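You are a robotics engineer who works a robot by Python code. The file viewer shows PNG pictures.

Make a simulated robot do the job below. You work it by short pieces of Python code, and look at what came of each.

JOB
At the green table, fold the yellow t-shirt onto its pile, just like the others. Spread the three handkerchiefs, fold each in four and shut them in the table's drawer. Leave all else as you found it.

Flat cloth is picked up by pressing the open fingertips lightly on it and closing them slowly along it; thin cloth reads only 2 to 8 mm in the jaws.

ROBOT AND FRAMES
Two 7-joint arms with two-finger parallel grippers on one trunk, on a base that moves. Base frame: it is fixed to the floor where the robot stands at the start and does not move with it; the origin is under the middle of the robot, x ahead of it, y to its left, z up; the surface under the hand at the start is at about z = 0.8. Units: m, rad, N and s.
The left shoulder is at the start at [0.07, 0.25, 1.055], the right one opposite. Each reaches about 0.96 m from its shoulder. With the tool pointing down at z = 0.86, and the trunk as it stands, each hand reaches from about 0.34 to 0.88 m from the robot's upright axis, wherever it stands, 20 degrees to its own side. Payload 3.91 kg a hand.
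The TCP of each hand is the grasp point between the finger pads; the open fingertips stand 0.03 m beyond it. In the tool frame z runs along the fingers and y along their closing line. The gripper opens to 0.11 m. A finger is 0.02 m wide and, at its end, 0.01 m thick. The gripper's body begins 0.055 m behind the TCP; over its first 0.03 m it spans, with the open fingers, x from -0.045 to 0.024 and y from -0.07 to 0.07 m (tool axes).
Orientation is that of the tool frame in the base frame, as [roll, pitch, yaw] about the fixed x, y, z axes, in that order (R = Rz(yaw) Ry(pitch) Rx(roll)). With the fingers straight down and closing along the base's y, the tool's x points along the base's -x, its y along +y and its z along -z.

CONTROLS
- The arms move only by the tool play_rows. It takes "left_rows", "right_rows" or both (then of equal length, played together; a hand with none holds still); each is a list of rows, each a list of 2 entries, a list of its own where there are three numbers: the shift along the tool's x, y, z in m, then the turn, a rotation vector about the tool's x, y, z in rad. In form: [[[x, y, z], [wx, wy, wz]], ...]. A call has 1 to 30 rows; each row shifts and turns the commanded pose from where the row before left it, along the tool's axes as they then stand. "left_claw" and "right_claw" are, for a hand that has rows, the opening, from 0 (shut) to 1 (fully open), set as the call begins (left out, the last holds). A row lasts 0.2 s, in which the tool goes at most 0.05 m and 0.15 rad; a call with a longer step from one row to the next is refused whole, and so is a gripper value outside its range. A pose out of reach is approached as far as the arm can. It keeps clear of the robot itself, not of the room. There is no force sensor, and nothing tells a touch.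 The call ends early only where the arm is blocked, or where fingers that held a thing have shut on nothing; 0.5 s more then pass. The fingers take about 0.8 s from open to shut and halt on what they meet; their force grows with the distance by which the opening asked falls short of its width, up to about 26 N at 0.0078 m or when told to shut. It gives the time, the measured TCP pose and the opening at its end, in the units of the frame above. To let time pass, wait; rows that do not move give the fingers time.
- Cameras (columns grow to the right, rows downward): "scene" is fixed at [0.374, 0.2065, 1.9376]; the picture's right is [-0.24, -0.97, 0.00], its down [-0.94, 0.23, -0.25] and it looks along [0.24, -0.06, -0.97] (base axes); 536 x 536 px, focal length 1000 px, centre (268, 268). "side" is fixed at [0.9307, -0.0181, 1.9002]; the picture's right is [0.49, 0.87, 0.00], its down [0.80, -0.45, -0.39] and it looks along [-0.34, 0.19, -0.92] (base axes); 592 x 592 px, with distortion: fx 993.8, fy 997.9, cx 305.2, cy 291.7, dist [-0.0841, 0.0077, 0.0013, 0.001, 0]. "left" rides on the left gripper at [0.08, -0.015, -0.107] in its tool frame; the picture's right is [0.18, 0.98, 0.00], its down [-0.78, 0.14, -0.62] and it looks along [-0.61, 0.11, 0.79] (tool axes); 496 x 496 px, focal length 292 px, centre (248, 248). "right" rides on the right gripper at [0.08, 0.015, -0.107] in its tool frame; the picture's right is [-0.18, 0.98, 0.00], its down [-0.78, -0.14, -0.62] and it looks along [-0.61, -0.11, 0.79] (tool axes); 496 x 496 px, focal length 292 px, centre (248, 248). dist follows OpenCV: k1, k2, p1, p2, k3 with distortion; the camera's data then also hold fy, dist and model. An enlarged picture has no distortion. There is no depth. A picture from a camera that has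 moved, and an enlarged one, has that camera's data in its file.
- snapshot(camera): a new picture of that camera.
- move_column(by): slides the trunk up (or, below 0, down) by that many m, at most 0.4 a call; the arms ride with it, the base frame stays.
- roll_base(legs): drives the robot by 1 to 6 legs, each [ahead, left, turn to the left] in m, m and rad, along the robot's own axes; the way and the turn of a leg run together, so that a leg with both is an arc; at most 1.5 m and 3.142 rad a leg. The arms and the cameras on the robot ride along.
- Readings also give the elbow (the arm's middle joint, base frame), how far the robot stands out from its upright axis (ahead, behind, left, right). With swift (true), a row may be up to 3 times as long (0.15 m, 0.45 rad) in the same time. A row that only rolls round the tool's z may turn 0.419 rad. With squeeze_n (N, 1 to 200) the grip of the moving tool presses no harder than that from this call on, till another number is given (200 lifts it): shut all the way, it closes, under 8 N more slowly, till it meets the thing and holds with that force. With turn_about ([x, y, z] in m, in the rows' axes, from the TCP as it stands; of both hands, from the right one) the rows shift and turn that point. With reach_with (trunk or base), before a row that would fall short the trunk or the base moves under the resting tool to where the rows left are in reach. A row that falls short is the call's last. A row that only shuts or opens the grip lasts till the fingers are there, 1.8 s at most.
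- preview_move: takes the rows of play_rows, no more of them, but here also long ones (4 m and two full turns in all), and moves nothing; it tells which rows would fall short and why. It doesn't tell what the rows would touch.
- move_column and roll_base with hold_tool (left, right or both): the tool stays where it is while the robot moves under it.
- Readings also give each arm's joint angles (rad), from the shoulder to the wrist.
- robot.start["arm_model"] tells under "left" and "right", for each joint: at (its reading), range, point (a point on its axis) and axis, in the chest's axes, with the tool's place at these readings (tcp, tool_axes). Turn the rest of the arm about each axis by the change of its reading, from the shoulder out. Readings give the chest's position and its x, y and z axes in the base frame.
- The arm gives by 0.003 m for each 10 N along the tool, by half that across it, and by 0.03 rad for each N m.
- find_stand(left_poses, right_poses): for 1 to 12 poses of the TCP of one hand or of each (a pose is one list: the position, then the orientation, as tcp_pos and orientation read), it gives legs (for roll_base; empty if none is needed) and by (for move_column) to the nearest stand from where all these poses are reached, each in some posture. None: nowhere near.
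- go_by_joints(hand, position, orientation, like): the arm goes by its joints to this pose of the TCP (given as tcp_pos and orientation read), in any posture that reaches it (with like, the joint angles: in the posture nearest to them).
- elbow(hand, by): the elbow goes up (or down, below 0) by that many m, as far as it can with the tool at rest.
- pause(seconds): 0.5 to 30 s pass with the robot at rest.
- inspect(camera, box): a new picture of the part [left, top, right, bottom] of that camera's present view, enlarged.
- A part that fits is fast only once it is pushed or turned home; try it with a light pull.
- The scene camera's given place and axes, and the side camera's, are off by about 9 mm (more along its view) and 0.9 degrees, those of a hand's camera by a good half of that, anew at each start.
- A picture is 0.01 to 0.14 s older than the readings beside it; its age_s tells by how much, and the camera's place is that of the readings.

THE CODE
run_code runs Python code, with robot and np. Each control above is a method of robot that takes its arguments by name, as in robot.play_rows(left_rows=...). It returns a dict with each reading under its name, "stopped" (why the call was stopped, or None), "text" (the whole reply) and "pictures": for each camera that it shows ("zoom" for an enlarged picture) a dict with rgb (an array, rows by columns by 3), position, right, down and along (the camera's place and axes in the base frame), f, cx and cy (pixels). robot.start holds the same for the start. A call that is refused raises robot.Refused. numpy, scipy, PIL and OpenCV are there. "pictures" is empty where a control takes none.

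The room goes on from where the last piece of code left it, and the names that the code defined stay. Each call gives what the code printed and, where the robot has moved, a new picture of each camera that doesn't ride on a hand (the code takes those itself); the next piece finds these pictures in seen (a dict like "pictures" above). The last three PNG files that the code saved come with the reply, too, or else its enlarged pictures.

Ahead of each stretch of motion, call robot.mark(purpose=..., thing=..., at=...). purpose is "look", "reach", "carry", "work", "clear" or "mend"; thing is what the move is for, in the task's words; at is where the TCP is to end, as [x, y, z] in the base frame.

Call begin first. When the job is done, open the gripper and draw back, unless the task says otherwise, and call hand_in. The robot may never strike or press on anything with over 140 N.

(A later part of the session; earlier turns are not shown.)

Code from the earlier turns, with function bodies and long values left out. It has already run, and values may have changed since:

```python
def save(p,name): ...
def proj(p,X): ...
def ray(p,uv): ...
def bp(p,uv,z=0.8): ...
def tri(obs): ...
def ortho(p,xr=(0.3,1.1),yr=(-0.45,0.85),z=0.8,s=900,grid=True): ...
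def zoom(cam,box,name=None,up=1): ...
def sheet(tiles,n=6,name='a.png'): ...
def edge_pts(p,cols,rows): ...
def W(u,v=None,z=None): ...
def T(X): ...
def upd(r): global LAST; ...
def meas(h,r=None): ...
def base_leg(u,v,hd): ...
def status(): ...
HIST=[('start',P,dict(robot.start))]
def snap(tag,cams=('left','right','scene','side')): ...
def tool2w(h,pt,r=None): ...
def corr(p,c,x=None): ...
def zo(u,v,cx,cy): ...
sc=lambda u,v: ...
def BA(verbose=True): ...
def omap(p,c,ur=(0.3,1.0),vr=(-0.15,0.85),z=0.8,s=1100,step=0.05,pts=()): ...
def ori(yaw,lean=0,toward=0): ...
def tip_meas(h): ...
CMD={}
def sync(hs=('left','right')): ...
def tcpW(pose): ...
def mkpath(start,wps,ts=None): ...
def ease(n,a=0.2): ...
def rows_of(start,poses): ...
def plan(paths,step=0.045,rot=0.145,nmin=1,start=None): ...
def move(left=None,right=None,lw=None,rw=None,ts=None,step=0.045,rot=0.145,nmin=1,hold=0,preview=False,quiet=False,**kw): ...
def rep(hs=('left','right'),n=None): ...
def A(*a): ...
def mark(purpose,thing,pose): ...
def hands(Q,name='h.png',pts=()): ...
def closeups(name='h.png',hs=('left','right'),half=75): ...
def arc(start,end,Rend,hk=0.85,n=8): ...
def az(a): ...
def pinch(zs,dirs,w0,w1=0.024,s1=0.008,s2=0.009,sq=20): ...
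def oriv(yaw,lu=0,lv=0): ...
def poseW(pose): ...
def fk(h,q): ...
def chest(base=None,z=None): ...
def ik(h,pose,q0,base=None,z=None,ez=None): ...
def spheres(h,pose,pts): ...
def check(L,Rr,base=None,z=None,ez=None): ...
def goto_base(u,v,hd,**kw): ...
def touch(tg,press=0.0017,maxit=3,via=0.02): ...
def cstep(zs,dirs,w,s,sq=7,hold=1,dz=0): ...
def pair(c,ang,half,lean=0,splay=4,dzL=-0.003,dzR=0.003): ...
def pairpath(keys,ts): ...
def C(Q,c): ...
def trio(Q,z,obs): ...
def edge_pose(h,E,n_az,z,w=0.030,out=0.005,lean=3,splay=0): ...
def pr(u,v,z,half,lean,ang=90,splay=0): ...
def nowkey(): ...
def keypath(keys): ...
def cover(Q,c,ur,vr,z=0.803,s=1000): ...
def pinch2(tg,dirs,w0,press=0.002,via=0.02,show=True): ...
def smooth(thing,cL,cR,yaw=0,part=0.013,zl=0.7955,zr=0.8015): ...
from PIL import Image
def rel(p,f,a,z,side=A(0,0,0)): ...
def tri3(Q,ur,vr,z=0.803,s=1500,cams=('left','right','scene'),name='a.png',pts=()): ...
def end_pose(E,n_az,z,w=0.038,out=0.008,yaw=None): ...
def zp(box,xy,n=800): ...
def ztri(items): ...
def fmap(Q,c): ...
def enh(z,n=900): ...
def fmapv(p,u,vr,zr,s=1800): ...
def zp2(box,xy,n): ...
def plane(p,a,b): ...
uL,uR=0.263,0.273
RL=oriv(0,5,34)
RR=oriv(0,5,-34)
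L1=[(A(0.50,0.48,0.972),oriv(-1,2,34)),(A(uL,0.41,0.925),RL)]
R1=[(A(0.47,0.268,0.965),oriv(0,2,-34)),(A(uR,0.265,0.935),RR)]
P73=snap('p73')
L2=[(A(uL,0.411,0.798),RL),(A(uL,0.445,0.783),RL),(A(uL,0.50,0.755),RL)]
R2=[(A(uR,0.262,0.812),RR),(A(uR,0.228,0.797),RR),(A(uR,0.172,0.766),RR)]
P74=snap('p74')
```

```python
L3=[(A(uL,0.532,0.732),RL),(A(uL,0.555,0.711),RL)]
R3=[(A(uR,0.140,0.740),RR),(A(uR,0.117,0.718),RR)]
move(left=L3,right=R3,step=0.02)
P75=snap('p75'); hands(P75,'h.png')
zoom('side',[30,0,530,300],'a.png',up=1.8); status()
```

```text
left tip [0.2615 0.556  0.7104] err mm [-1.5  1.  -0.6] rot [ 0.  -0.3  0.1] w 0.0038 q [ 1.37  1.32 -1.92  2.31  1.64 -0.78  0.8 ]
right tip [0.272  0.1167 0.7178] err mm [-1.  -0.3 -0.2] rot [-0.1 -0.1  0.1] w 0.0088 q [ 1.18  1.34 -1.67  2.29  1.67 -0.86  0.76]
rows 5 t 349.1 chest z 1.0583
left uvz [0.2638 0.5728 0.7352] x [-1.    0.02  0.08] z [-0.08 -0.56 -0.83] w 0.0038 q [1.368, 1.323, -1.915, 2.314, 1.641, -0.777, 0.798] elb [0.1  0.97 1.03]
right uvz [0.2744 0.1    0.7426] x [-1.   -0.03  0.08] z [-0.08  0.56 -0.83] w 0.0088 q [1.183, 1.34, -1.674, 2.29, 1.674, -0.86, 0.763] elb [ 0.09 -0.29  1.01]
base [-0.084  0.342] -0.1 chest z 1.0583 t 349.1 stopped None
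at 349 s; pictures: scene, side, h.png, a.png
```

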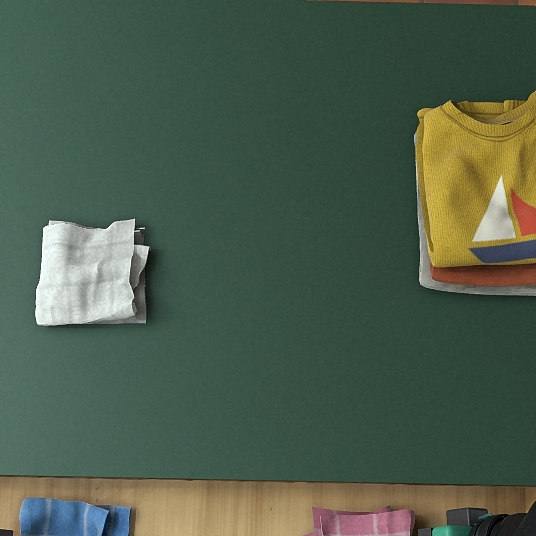

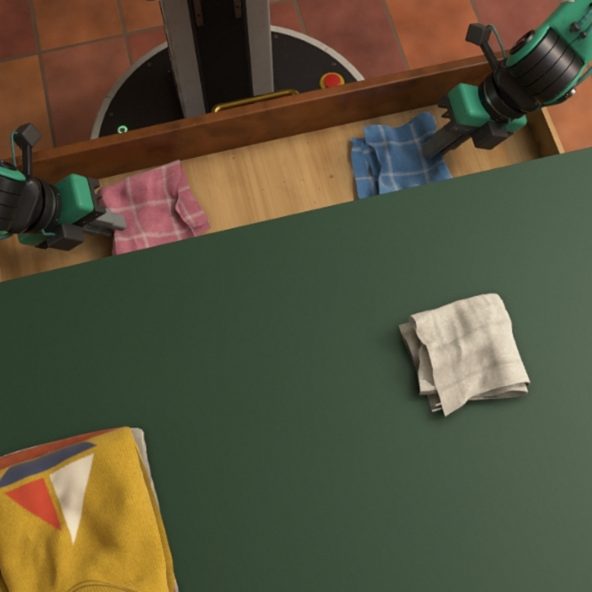

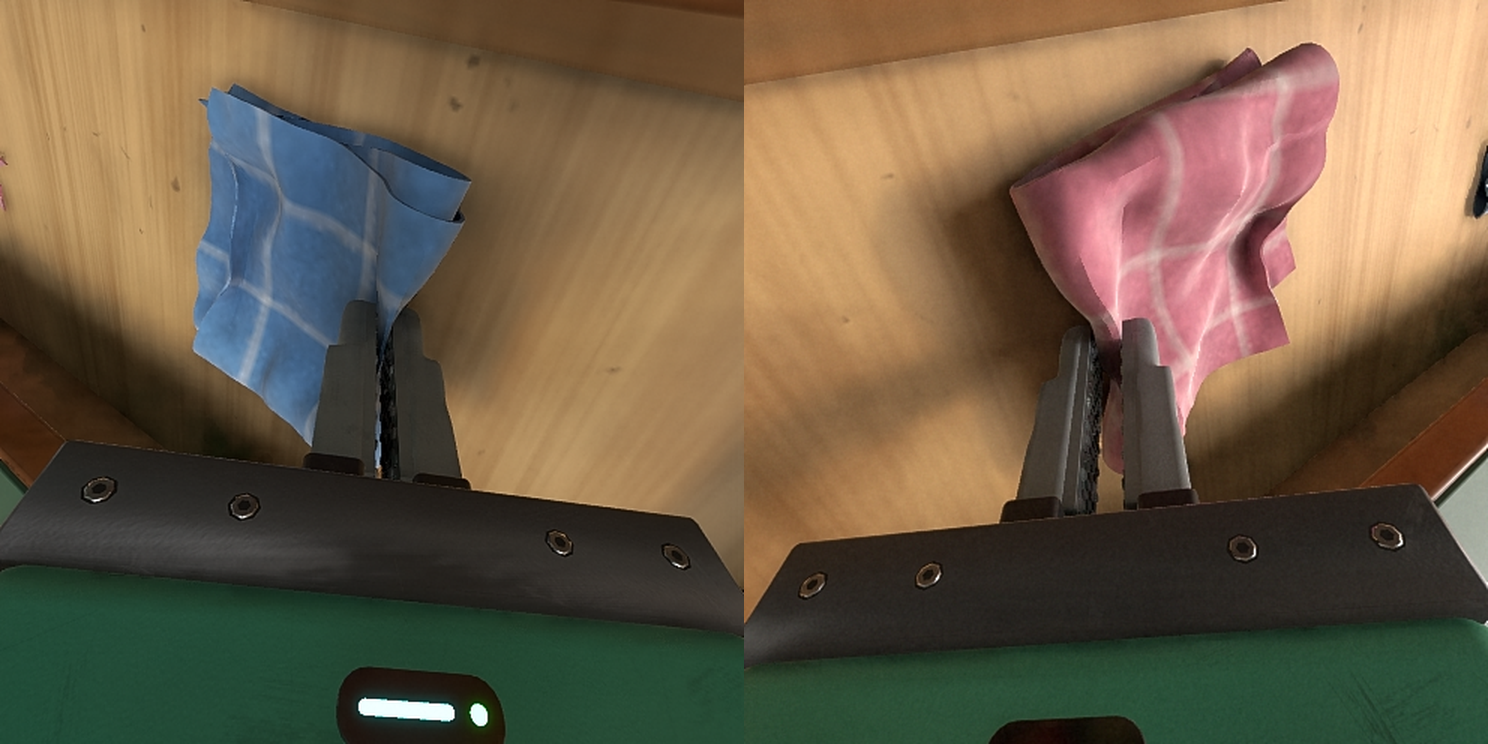

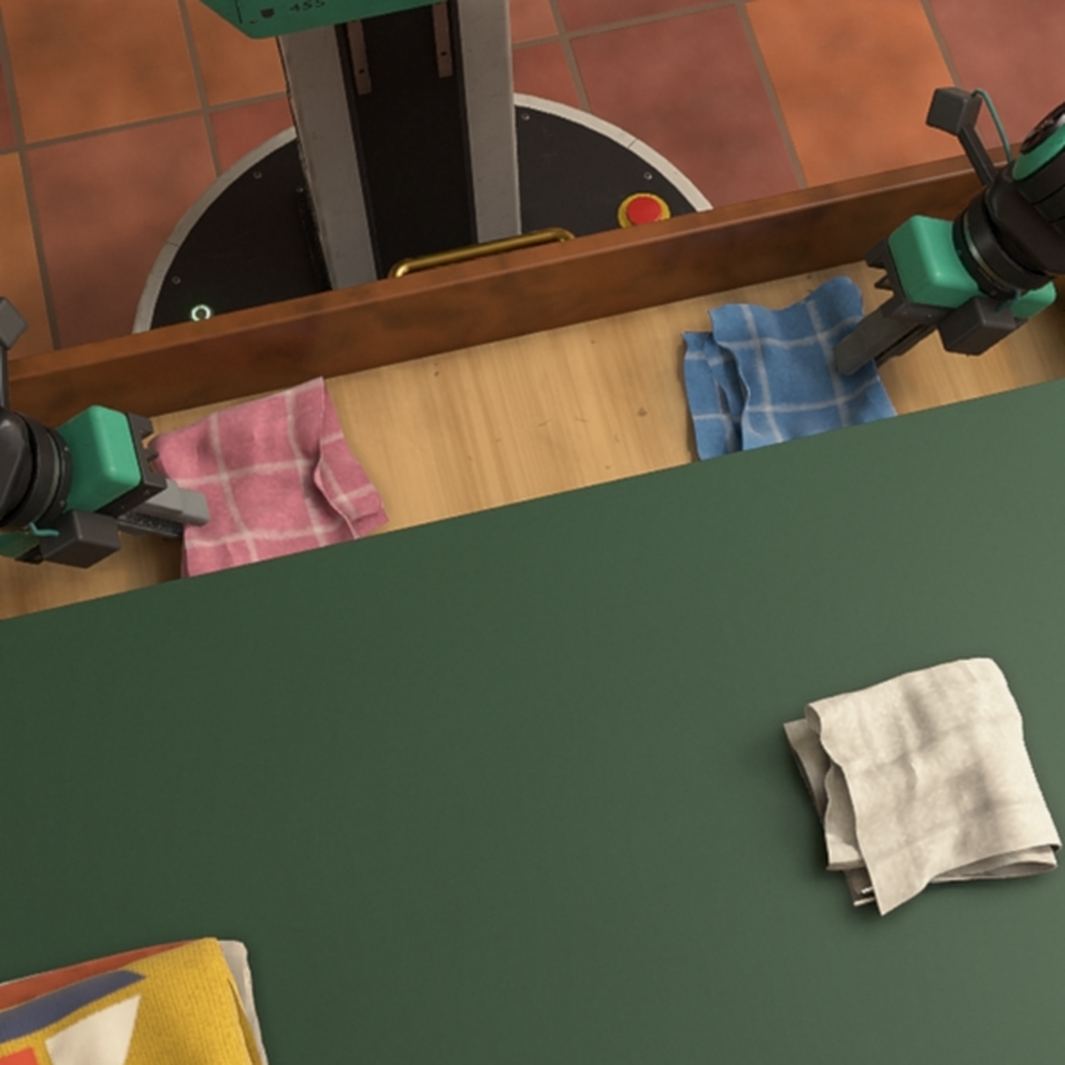

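```python
pL,pR=CMD['left'][0].copy(),CMD['right'][0].copy()
aL=-RL.apply([0,0,1]); aR=-RR.apply([0,0,1])
mark('clear','folded handkerchiefs',(A(0.28,0.10,0.87),oriv(0)))
move(left=[(pL+aL*0.002,None)],right=[(pR+aR*0.002,None)],lw=0.022,rw=0.026,nmin=2,squeeze_n=200,quiet=True)
Lw=[(pL+aL*0.045,RL),(A(0.275,0.585,0.835),oriv(0,5,18))]
Rw=[(pR+aR*0.045,RR),(A(0.285,0.088,0.845),oriv(0,5,-18))]
move(left=Lw,right=Rw,step=0.035)
P76=snap('p76'); hands(P76,'h.png')
sheet([omap(P76['left'],'left',ur=(0.16,0.38),vr=(0.39,0.63),z=0.705,s=3000,step=0.02),omap(P76['right'],'right',ur=(0.16,0.38),vr=(0.05,0.29),z=0.71,s=3000,step=0.02)],2,'a.png')
zoom('side',[60,60,500,300],'b.png',up=1.8)
```

```text
left tip [0.2733 0.5857 0.8356] err mm [-1.7  0.7  0.6] rot [ 0.  -0.2  0.3] w 0.0216 q [ 1.66  1.32 -1.72  2.42  1.76 -1.27  1.06]
right tip [0.2845 0.0869 0.8453] err mm [-0.5 -1.1  0.3] rot [ 0.2 -0.1 -0.1] w 0.0258 q [ 1.45  1.32 -1.46  2.38  1.78 -1.36  1.03]
rows 5 t 351.6 chest z 1.0596
at 352 s; pictures: scene, side, h.png, a.png, b.png
```

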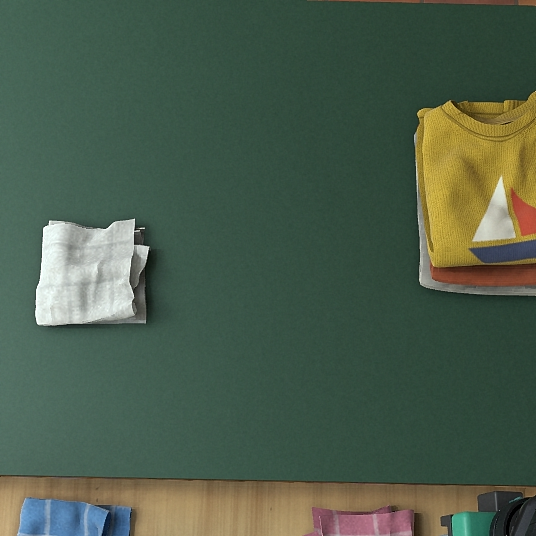

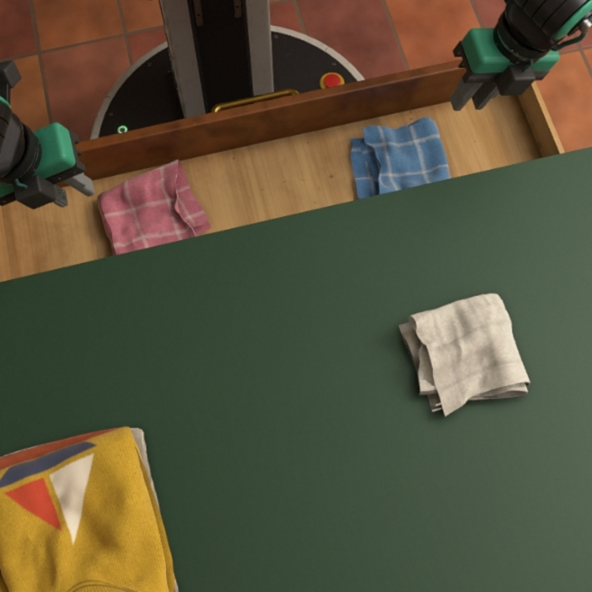

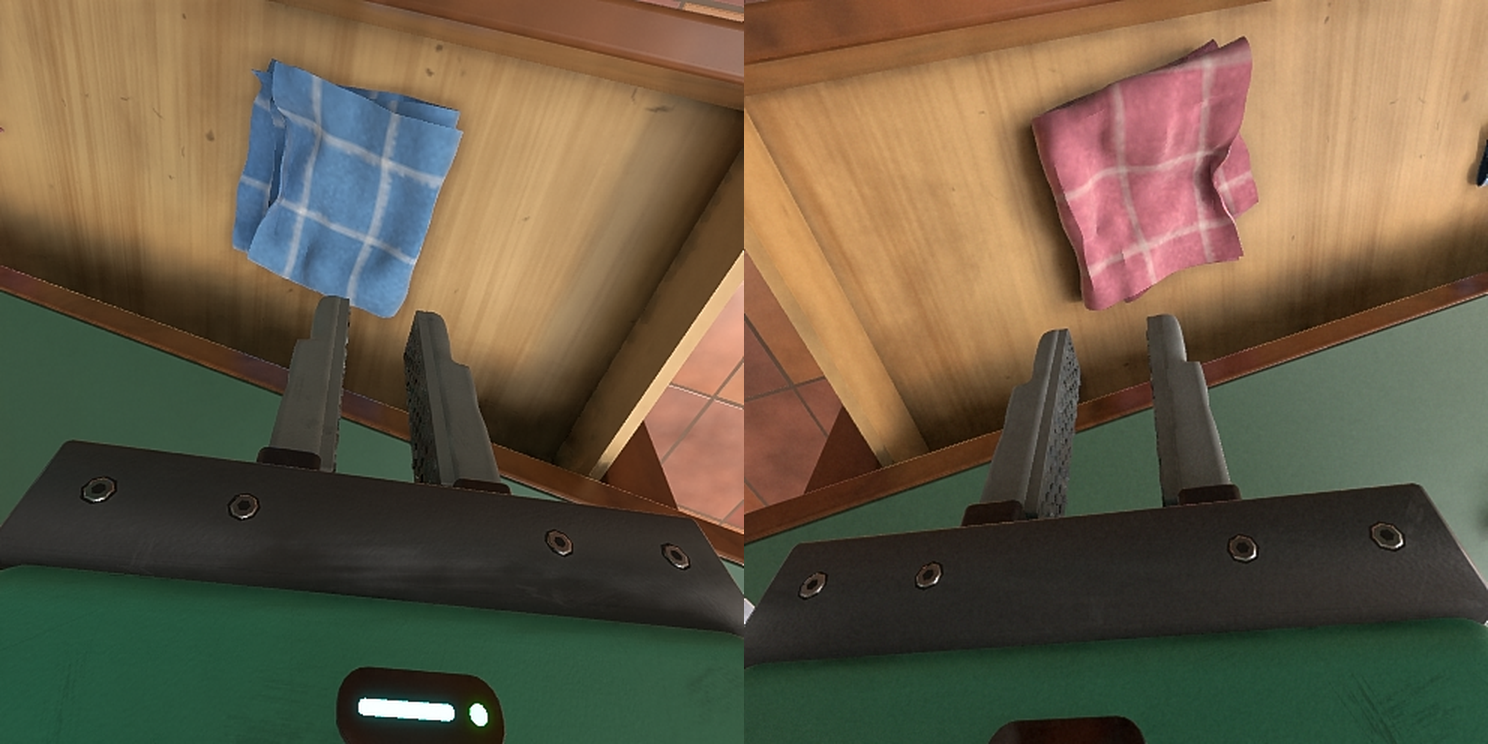

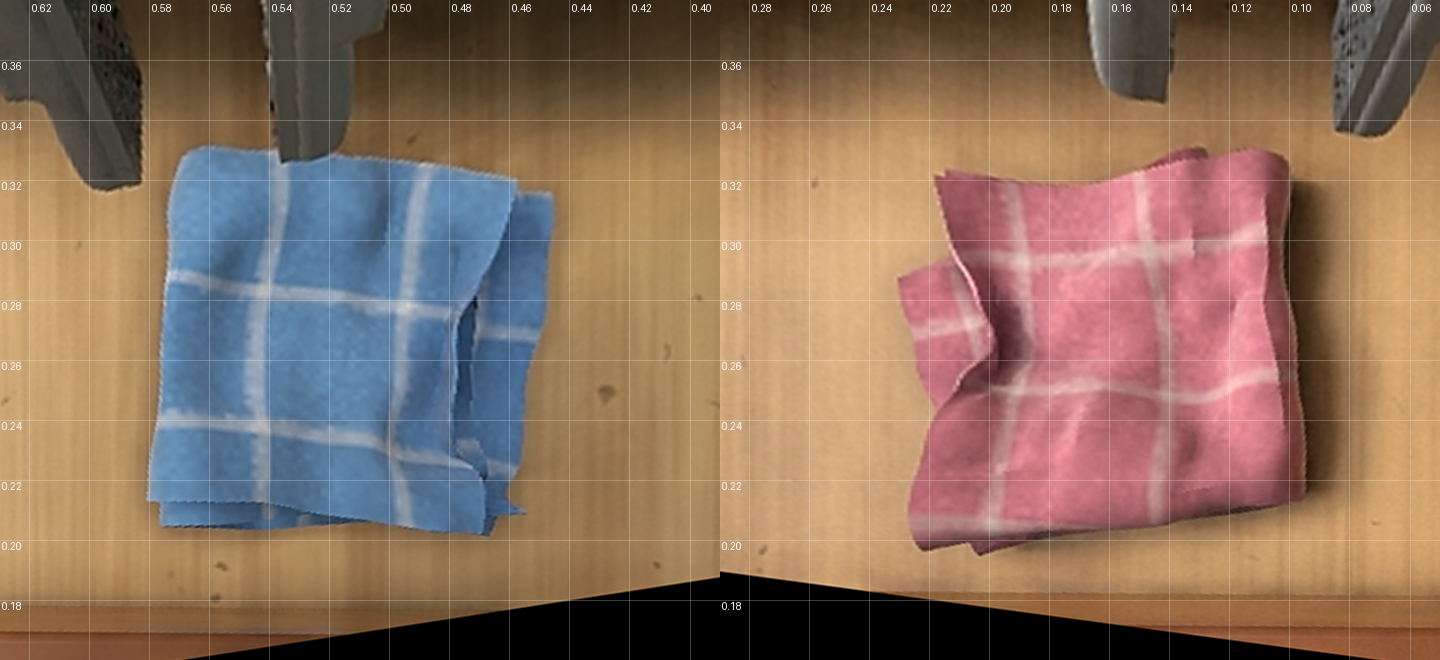

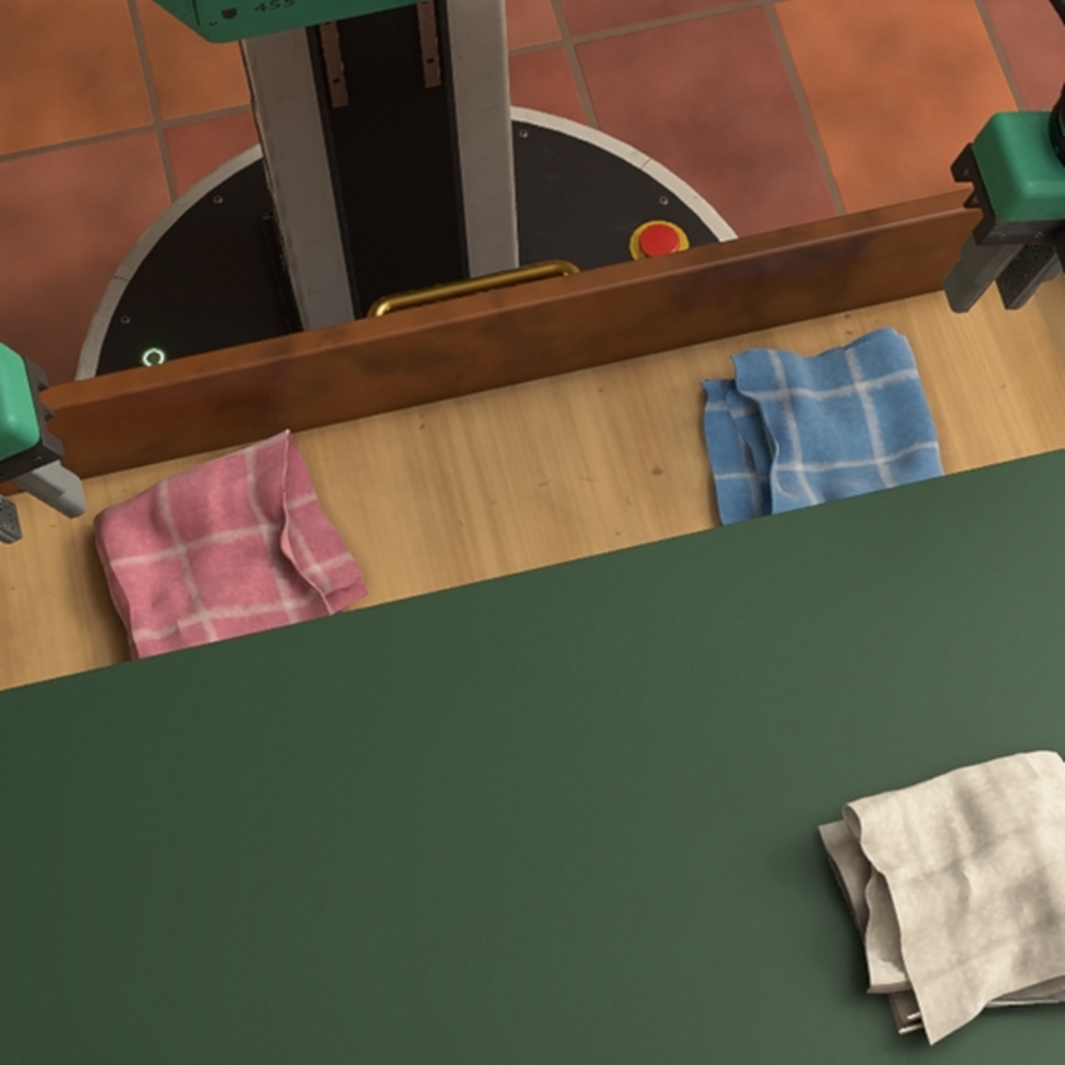

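```python
z0=zoom('right',[180,10,390,220]); z1=zoom('side',[90,145,220,275]); z2=zoom('left',[140,25,330,215]); z3=zoom('scene',[290,470,430,536])
def up(z,n=800): return Image.fromarray(z['rgb']).resize((n,n),Image.LANCZOS)
sheet([up(z0),up(z1)],2,'a.png'); sheet([up(z2),up(z3)],2,'b.png')
Qm=HIST[-3][1]; print(HIST[-3][0])
Image.fromarray(Qm['left']['rgb']).crop((0,0,170,170)).resize((800,800),Image.LANCZOS).save('c.png')
```

```text
p74
at 352 s; pictures: a.png, b.png, c.png
```

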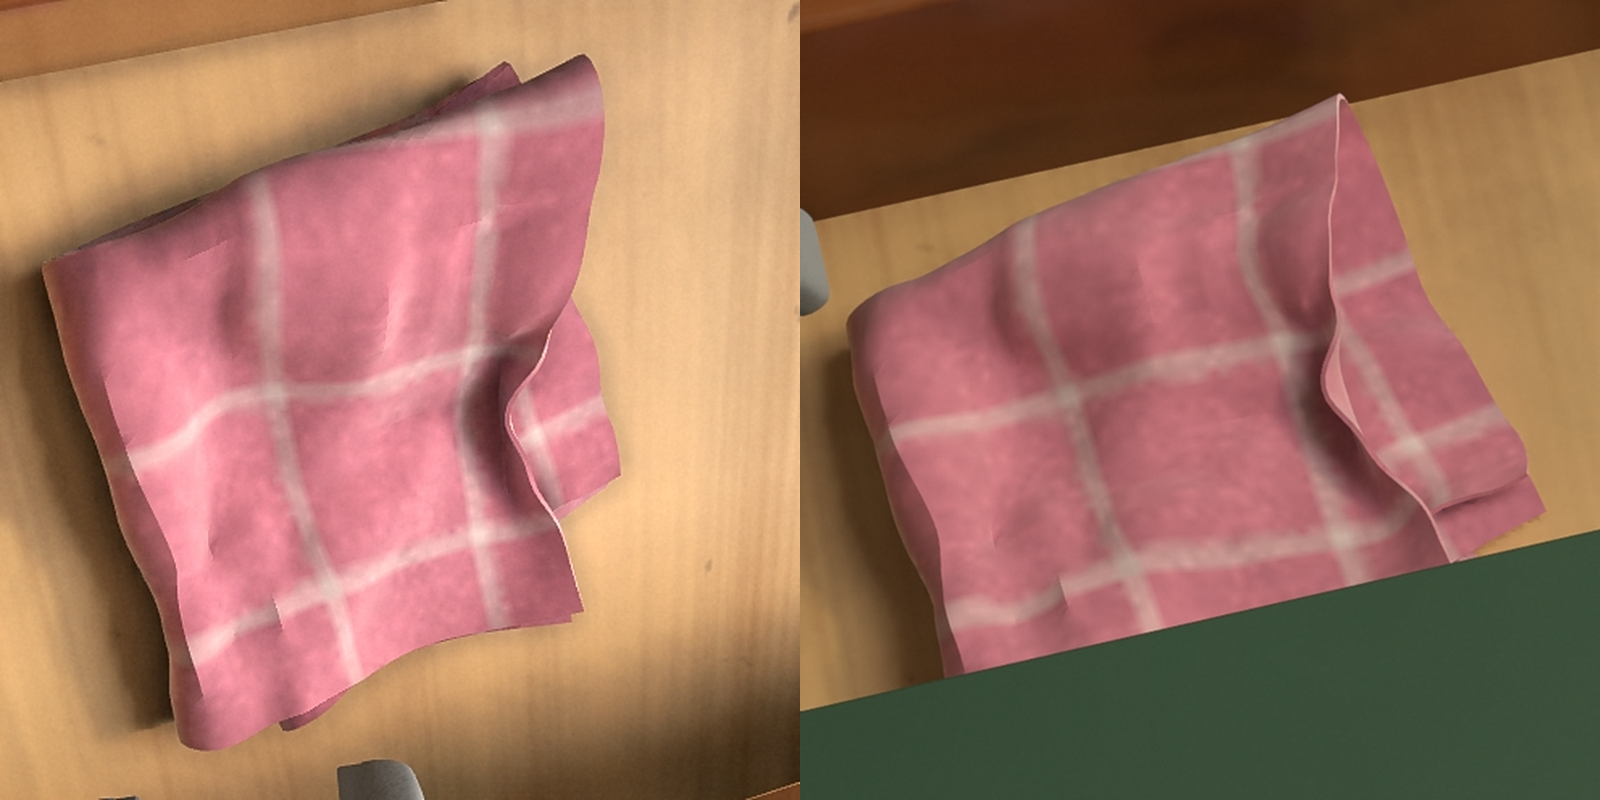

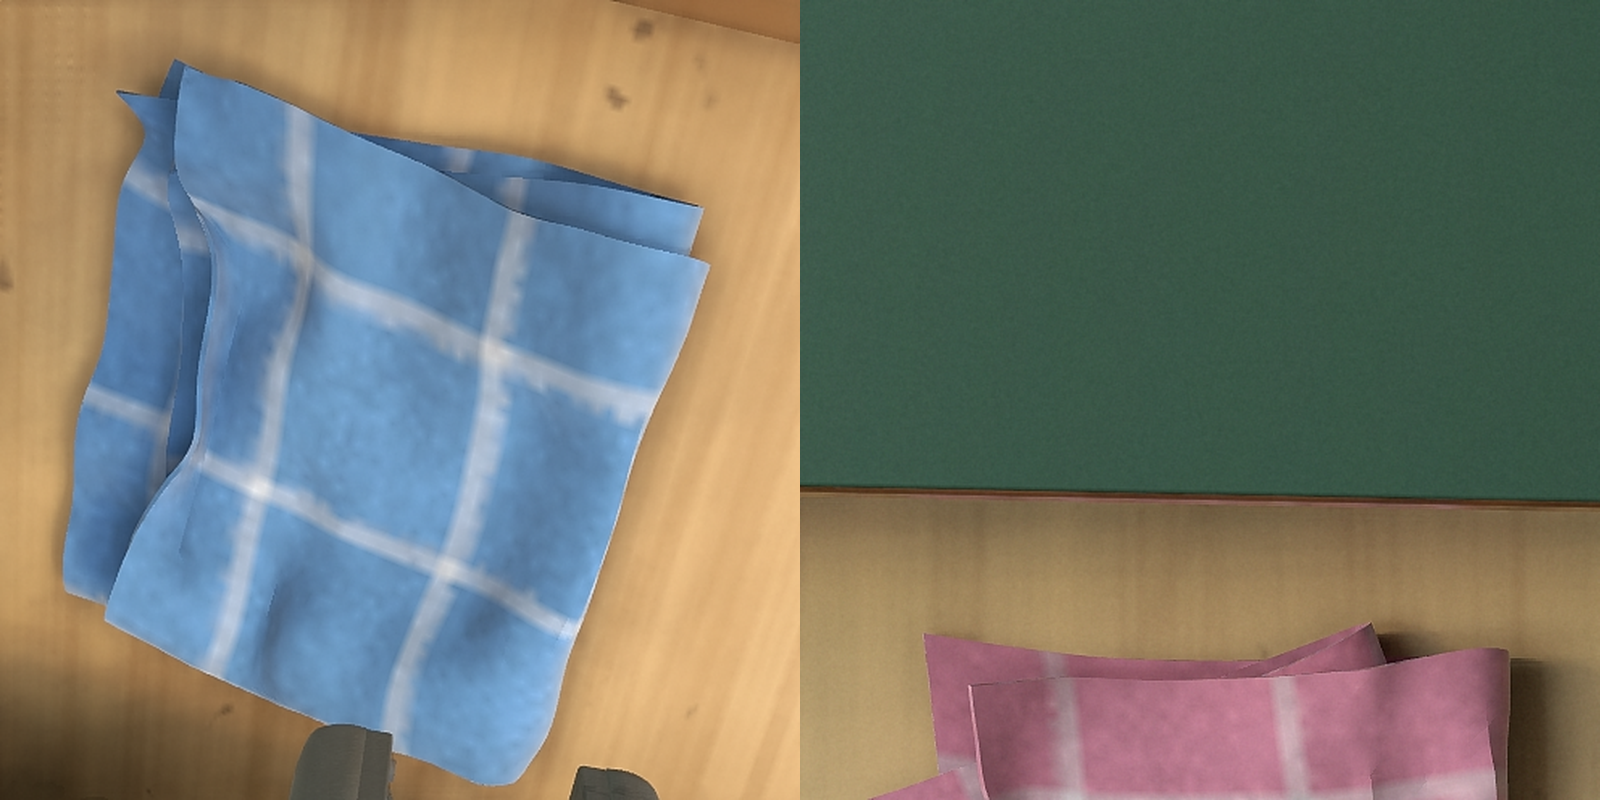

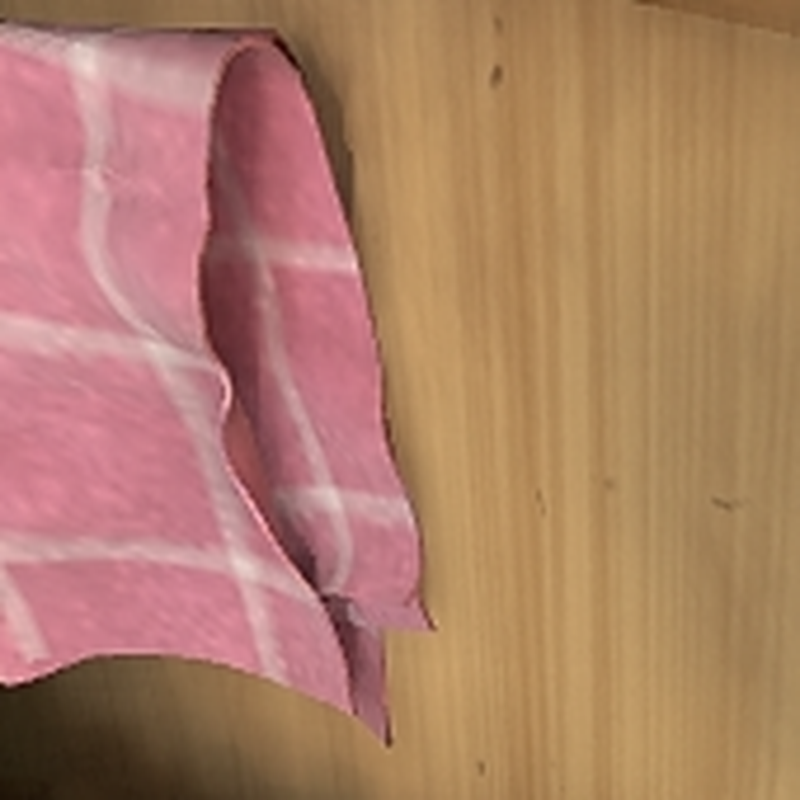

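```python
g=end_pose((0.582,0.551),88,0.7955,w=0.04,out=0.010)
mark('reach','white handkerchief',g)
move(left=[(A(0.36,0.575,0.875),oriv(0,3,10)),(g[0]+A(0,0,0.06),g[1])],lw=0.04,squeeze_n=200)
P77=snap('p77',('left',))
omap(P77['left'],'left',ur=(0.49,0.68),vr=(0.41,0.60),z=0.808,s=3600,step=0.02,pts=[g[0]]).save('a.png')
```

```text
left tip [0.5808 0.5403 0.8568] err mm [-0.8 -0.7  1.3] rot [-0.1  0.   0.1] w 0.0397 q [ 1.73  0.62 -1.75  1.48  1.7  -1.49  0.82]
rows 9 t 354.0 chest z 1.0568
at 354 s; pictures: scene, side, a.png
```

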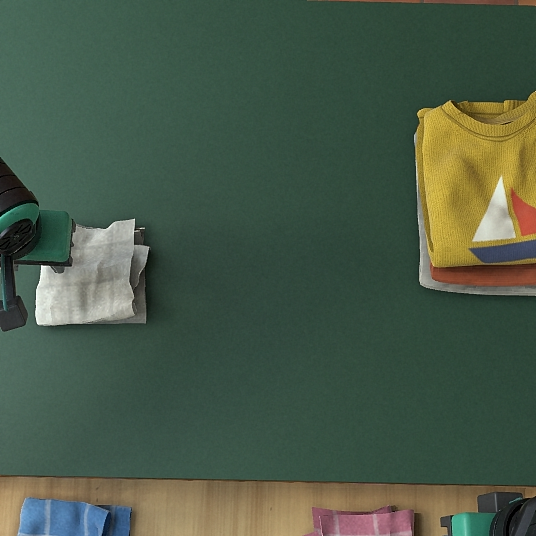

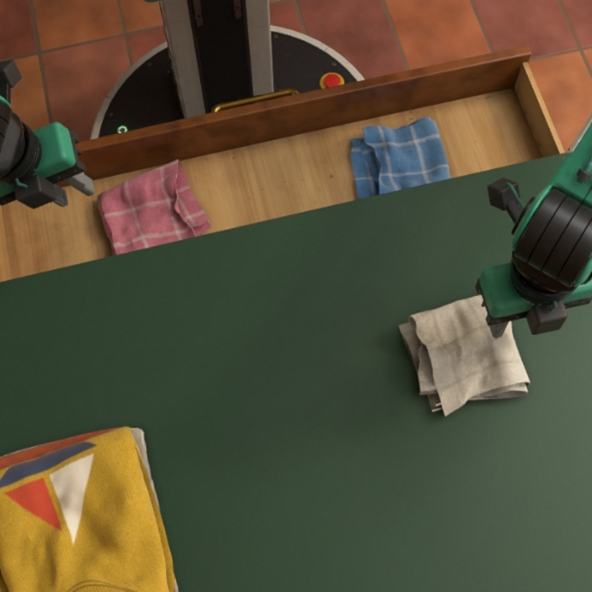

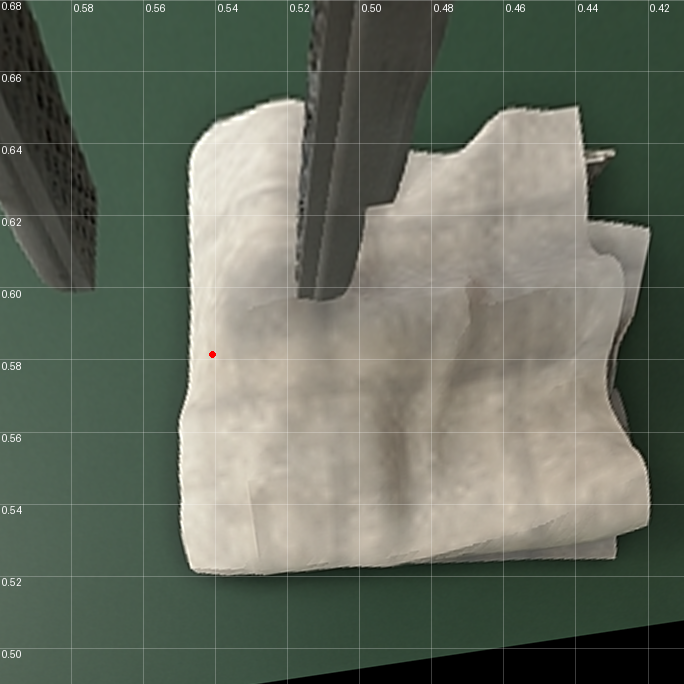

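```python
g=end_pose((0.584,0.5475),89,0.795,w=0.04,out=0.007)
zs=touch({'left':g},press=0.0022,via=0.03)
closeups('h.png',('left',),half=120)
```

```text
touch {'left': (0.7976, 2.6)}
at 355 s; pictures: scene, side, h.png
```

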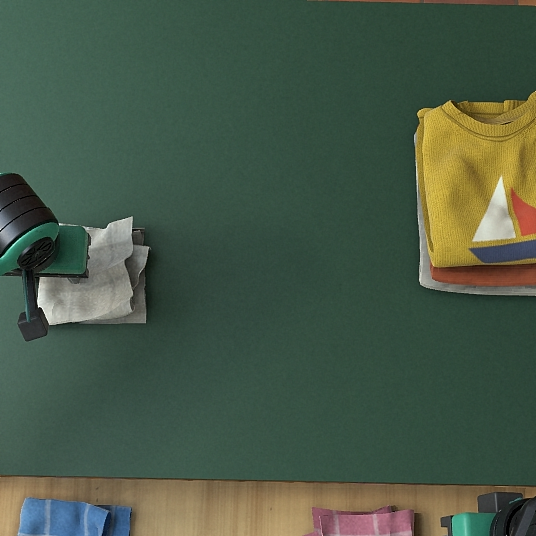

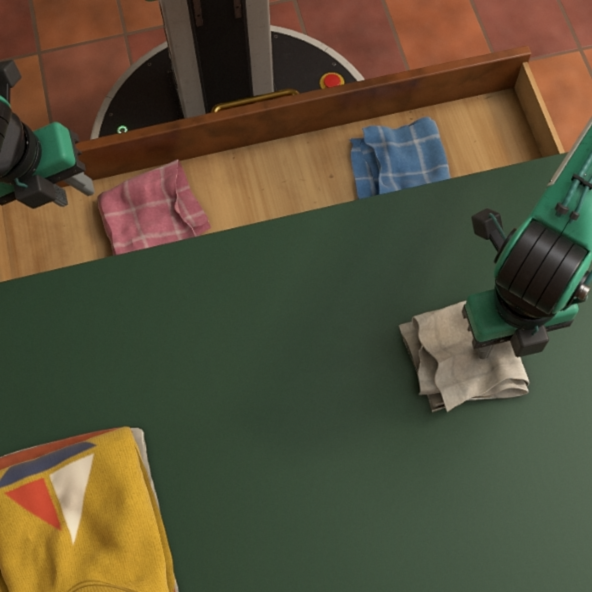

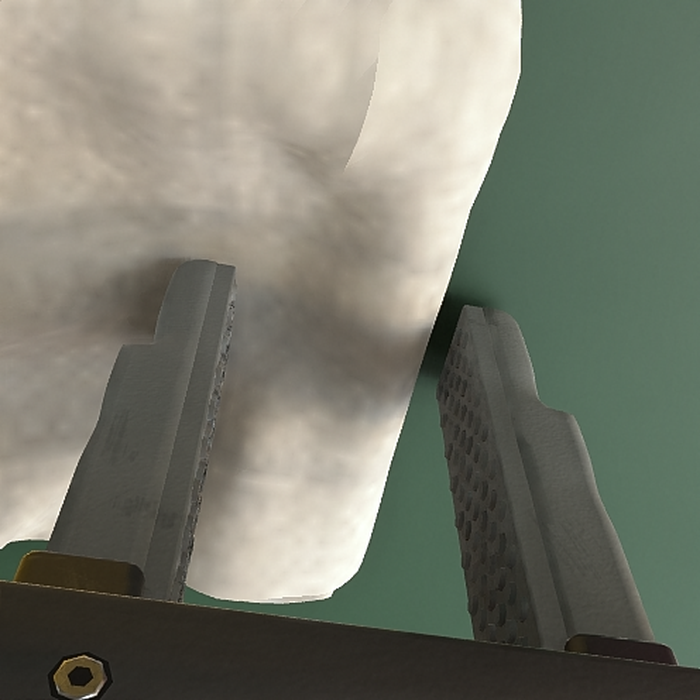

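```python
dirs={'left':az(-91)}
cstep(zs,dirs,0.019,0.008,hold=2)
cstep(zs,dirs,0.0,0.006,sq=20,hold=3,dz=0.0003)
closeups('h.png',('left',),half=140); rep(('left',))
```

```text
w {'left': 0.0254} dz {'left': 2.3}
w {'left': 0.0109} dz {'left': 2.1}
left tip [0.5829 0.5203 0.7978] err mm [-0.7 -0.2  2.1] rot [ 0.1 -0.2  0. ] w 0.0109 q [ 1.64  0.57 -1.78  1.46  1.64 -1.4   0.86]
rows None t 357.4 chest z 1.0585
at 357 s; pictures: scene, side, h.png
```

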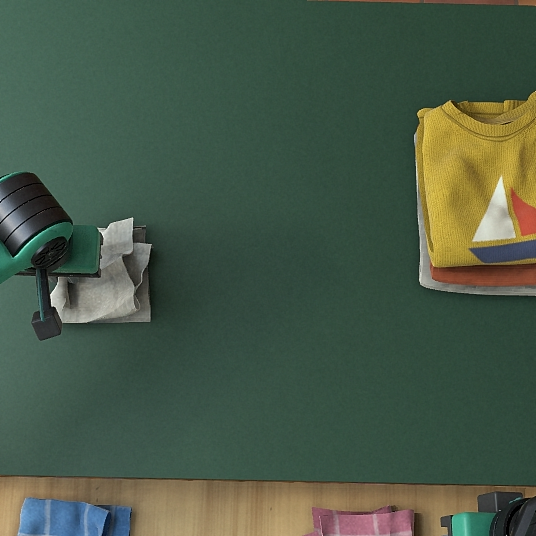

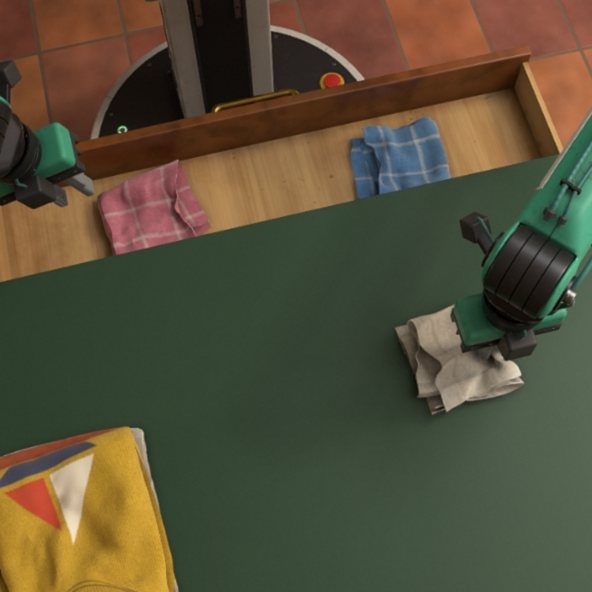

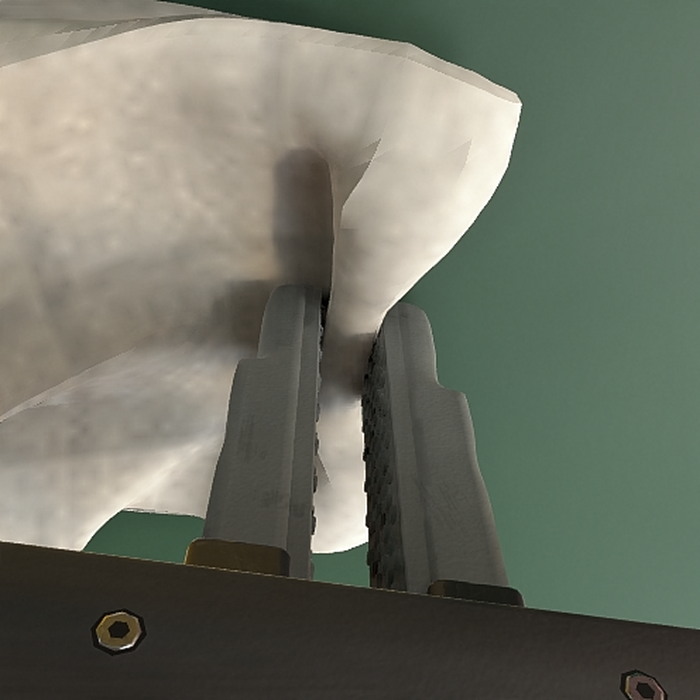

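```python
pL=CMD['left'][0].copy()
Lw=[(pL+A(-0.002,-0.008,0.06),oriv(-1,1,12)),(A(0.53,0.47,0.945),oriv(0,2,32)),(A(0.36,0.33,0.955),oriv(0,4,34)),(A(uL,0.268,0.925),RL),(A(uL,0.262,0.835),RL)]
check(Lw+[(A(uL,0.395,0.711),RL)],[CMD['right']]*6)
r=move(left=Lw,preview=True)
mark('carry','white handkerchief',(A(uL,0.395,0.711),RL))
if 'every row' in r['text']:
    move(left=Lw[:2],step=0.03)
    P78=snap('p78'); hands(P78,'h.png'); zoom('side',[370,230,570,430],'a.png',up=1.4); zoom('scene',[0,220,200,420],'b.png',up=1.4)
```

```text
[0.582 0.513 0.856] clr 0.436 14 13 err 0.000 0.000 [ 1.8  0.6 -1.9  1.5  1.9 -1.3  0.7] [ 2.2  1.3 -2.3  2.4  1.9 -1.1  1. ]
[0.53  0.47  0.945] clr 0.407 18 13 err 0.000 0.000 [ 1.8  0.8 -1.7  1.6  2.2 -1.2  0.8] [ 2.2  1.3 -2.3  2.4  1.9 -1.1  1. ]
[0.36  0.33  0.955] clr 0.210 18 13 err 0.000 0.000 [ 1.8  0.7 -1.6  2.1  1.9 -1.   1.4] [ 2.2  1.3 -2.3  2.4  1.9 -1.1  1. ]
[0.263 0.268 0.925] clr 0.143 18 13 err 0.000 0.000 [ 1.8  0.5 -1.6  2.3  1.7 -0.9  1.8] [ 2.2  1.3 -2.3  2.4  1.9 -1.1  1. ]
[0.263 0.262 0.835] clr 0.140 14 13 err 0.000 0.000 [ 1.8  0.4 -1.9  2.3  1.4 -0.7  1.9] [ 2.2  1.3 -2.3  2.4  1.9 -1.1  1. ]
[0.263 0.395 0.711] clr 0.297 14 18 err 0.000 0.000 [ 1.8  0.6 -2.4  2.3  1.1 -0.3  1.9] [ 2.2  1.3 -2.3  2.4  1.9 -1.1  1. ]
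19 rows: every row is in reach
left tip [0.5283 0.4698 0.9454] err mm [-1.7 -0.2  0.4] rot [ 0.1 -0.1 -0.1] w 0.0107 q [ 1.67  0.78 -1.52  1.65  2.04 -1.28  0.84]
rows 7 t 359.3 chest z 1.0562
at 362 s; pictures: scene, side, h.png, a.png, b.png
```

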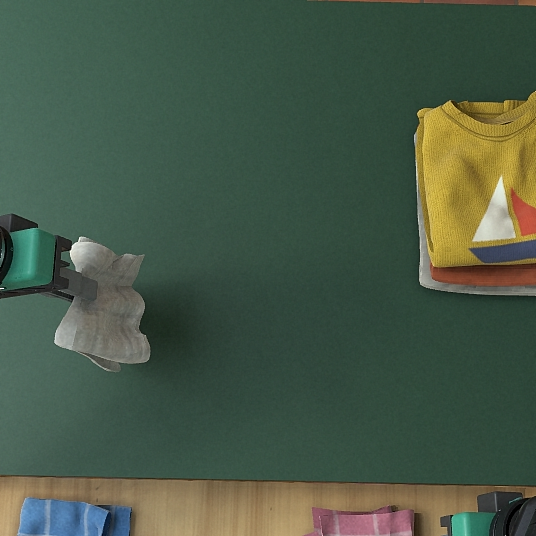

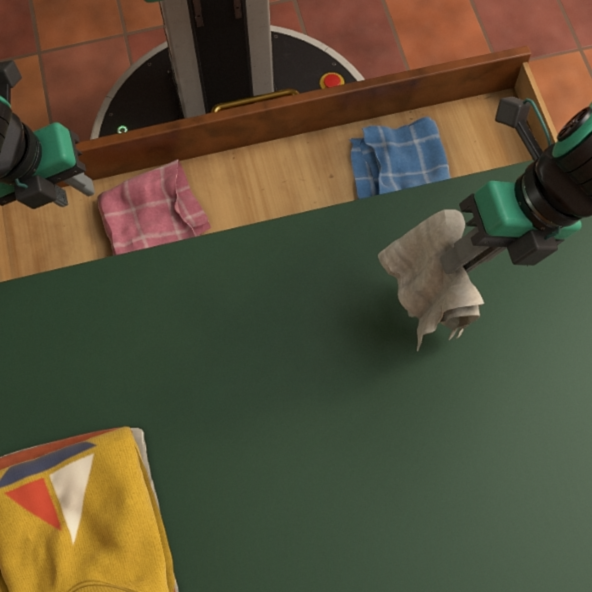

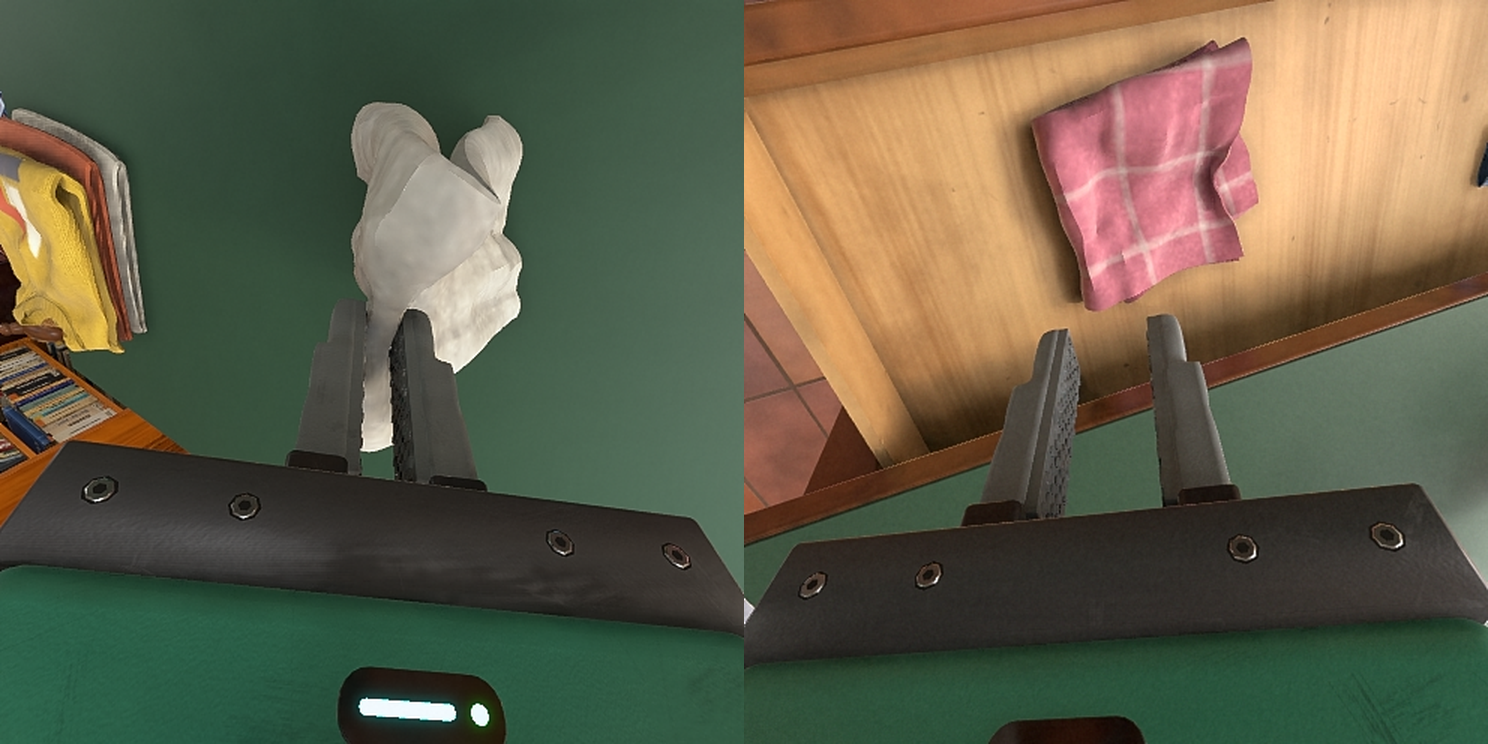

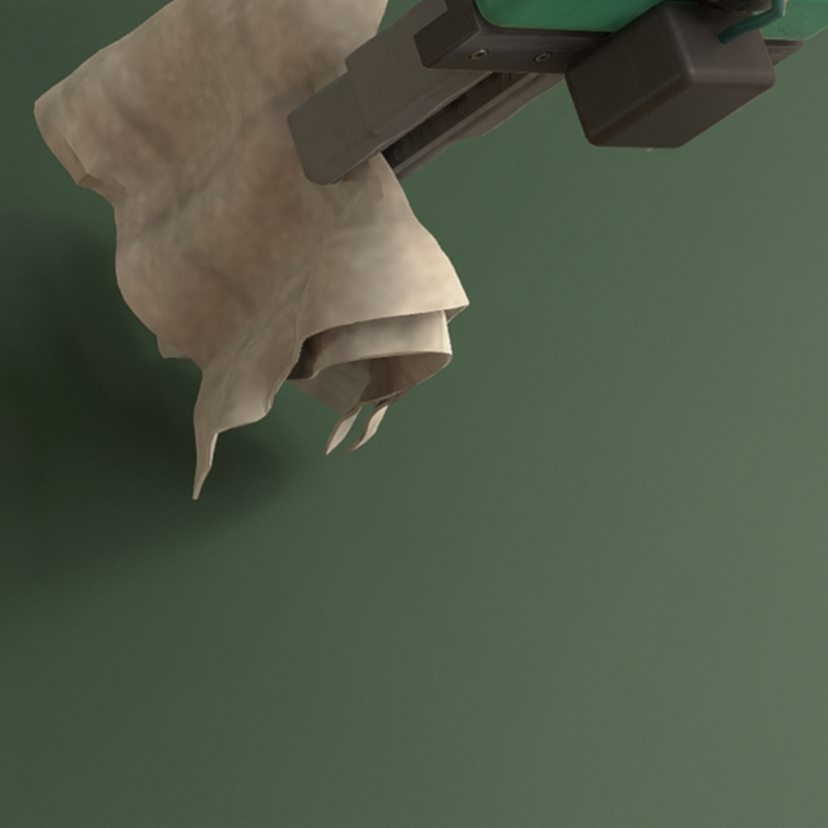

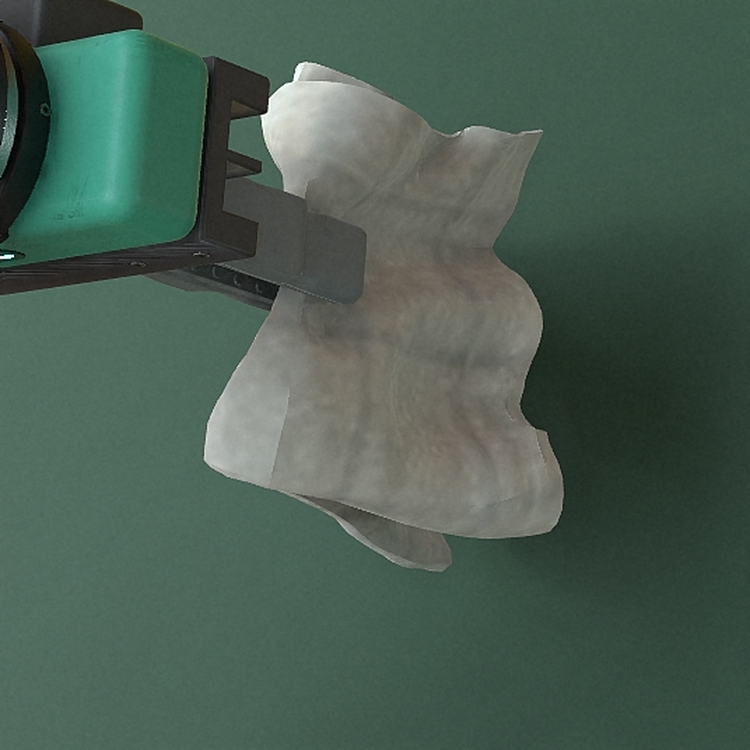

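```python
for nm,obs in [('low near',{'scene':(119,372),'left':(329,77)}),('top near',{'scene':(149,361),'left':(243,70)}),('top far',{'scene':(145,255),'side':(417,350)})]:
    X,e=tri([(C(P78,c),np.array(uv,float)) for c,uv in obs.items()]); print(nm,T(X).round(3),np.round(e,4))
uW=0.267
move(left=[(A(0.37,0.335,0.957),oriv(0,4,34)),(A(uW,0.272,0.925),RL),(A(uW,0.268,0.83),RL)],step=0.038)
P79=snap('p79'); hands(P79,'h.png'); zoom('side',[90,50,440,300],'a.png',up=1.6)
```

```text
low near [0.467 0.448 0.827] [0.0028 0.0028]
top near [0.472 0.409 0.882] [0.002 0.002]
top far [0.592 0.418 0.88 ] [0. 0.]
left tip [0.266  0.2685 0.8298] err mm [-1.   0.5 -0.2] rot [-0.1 -0.   0. ] w 0.0107 q [ 1.63  0.46 -1.78  2.28  1.41 -0.8   1.86]
rows 17 t 366.2 chest z 1.0579
at 366 s; pictures: scene, side, h.png, a.png
```

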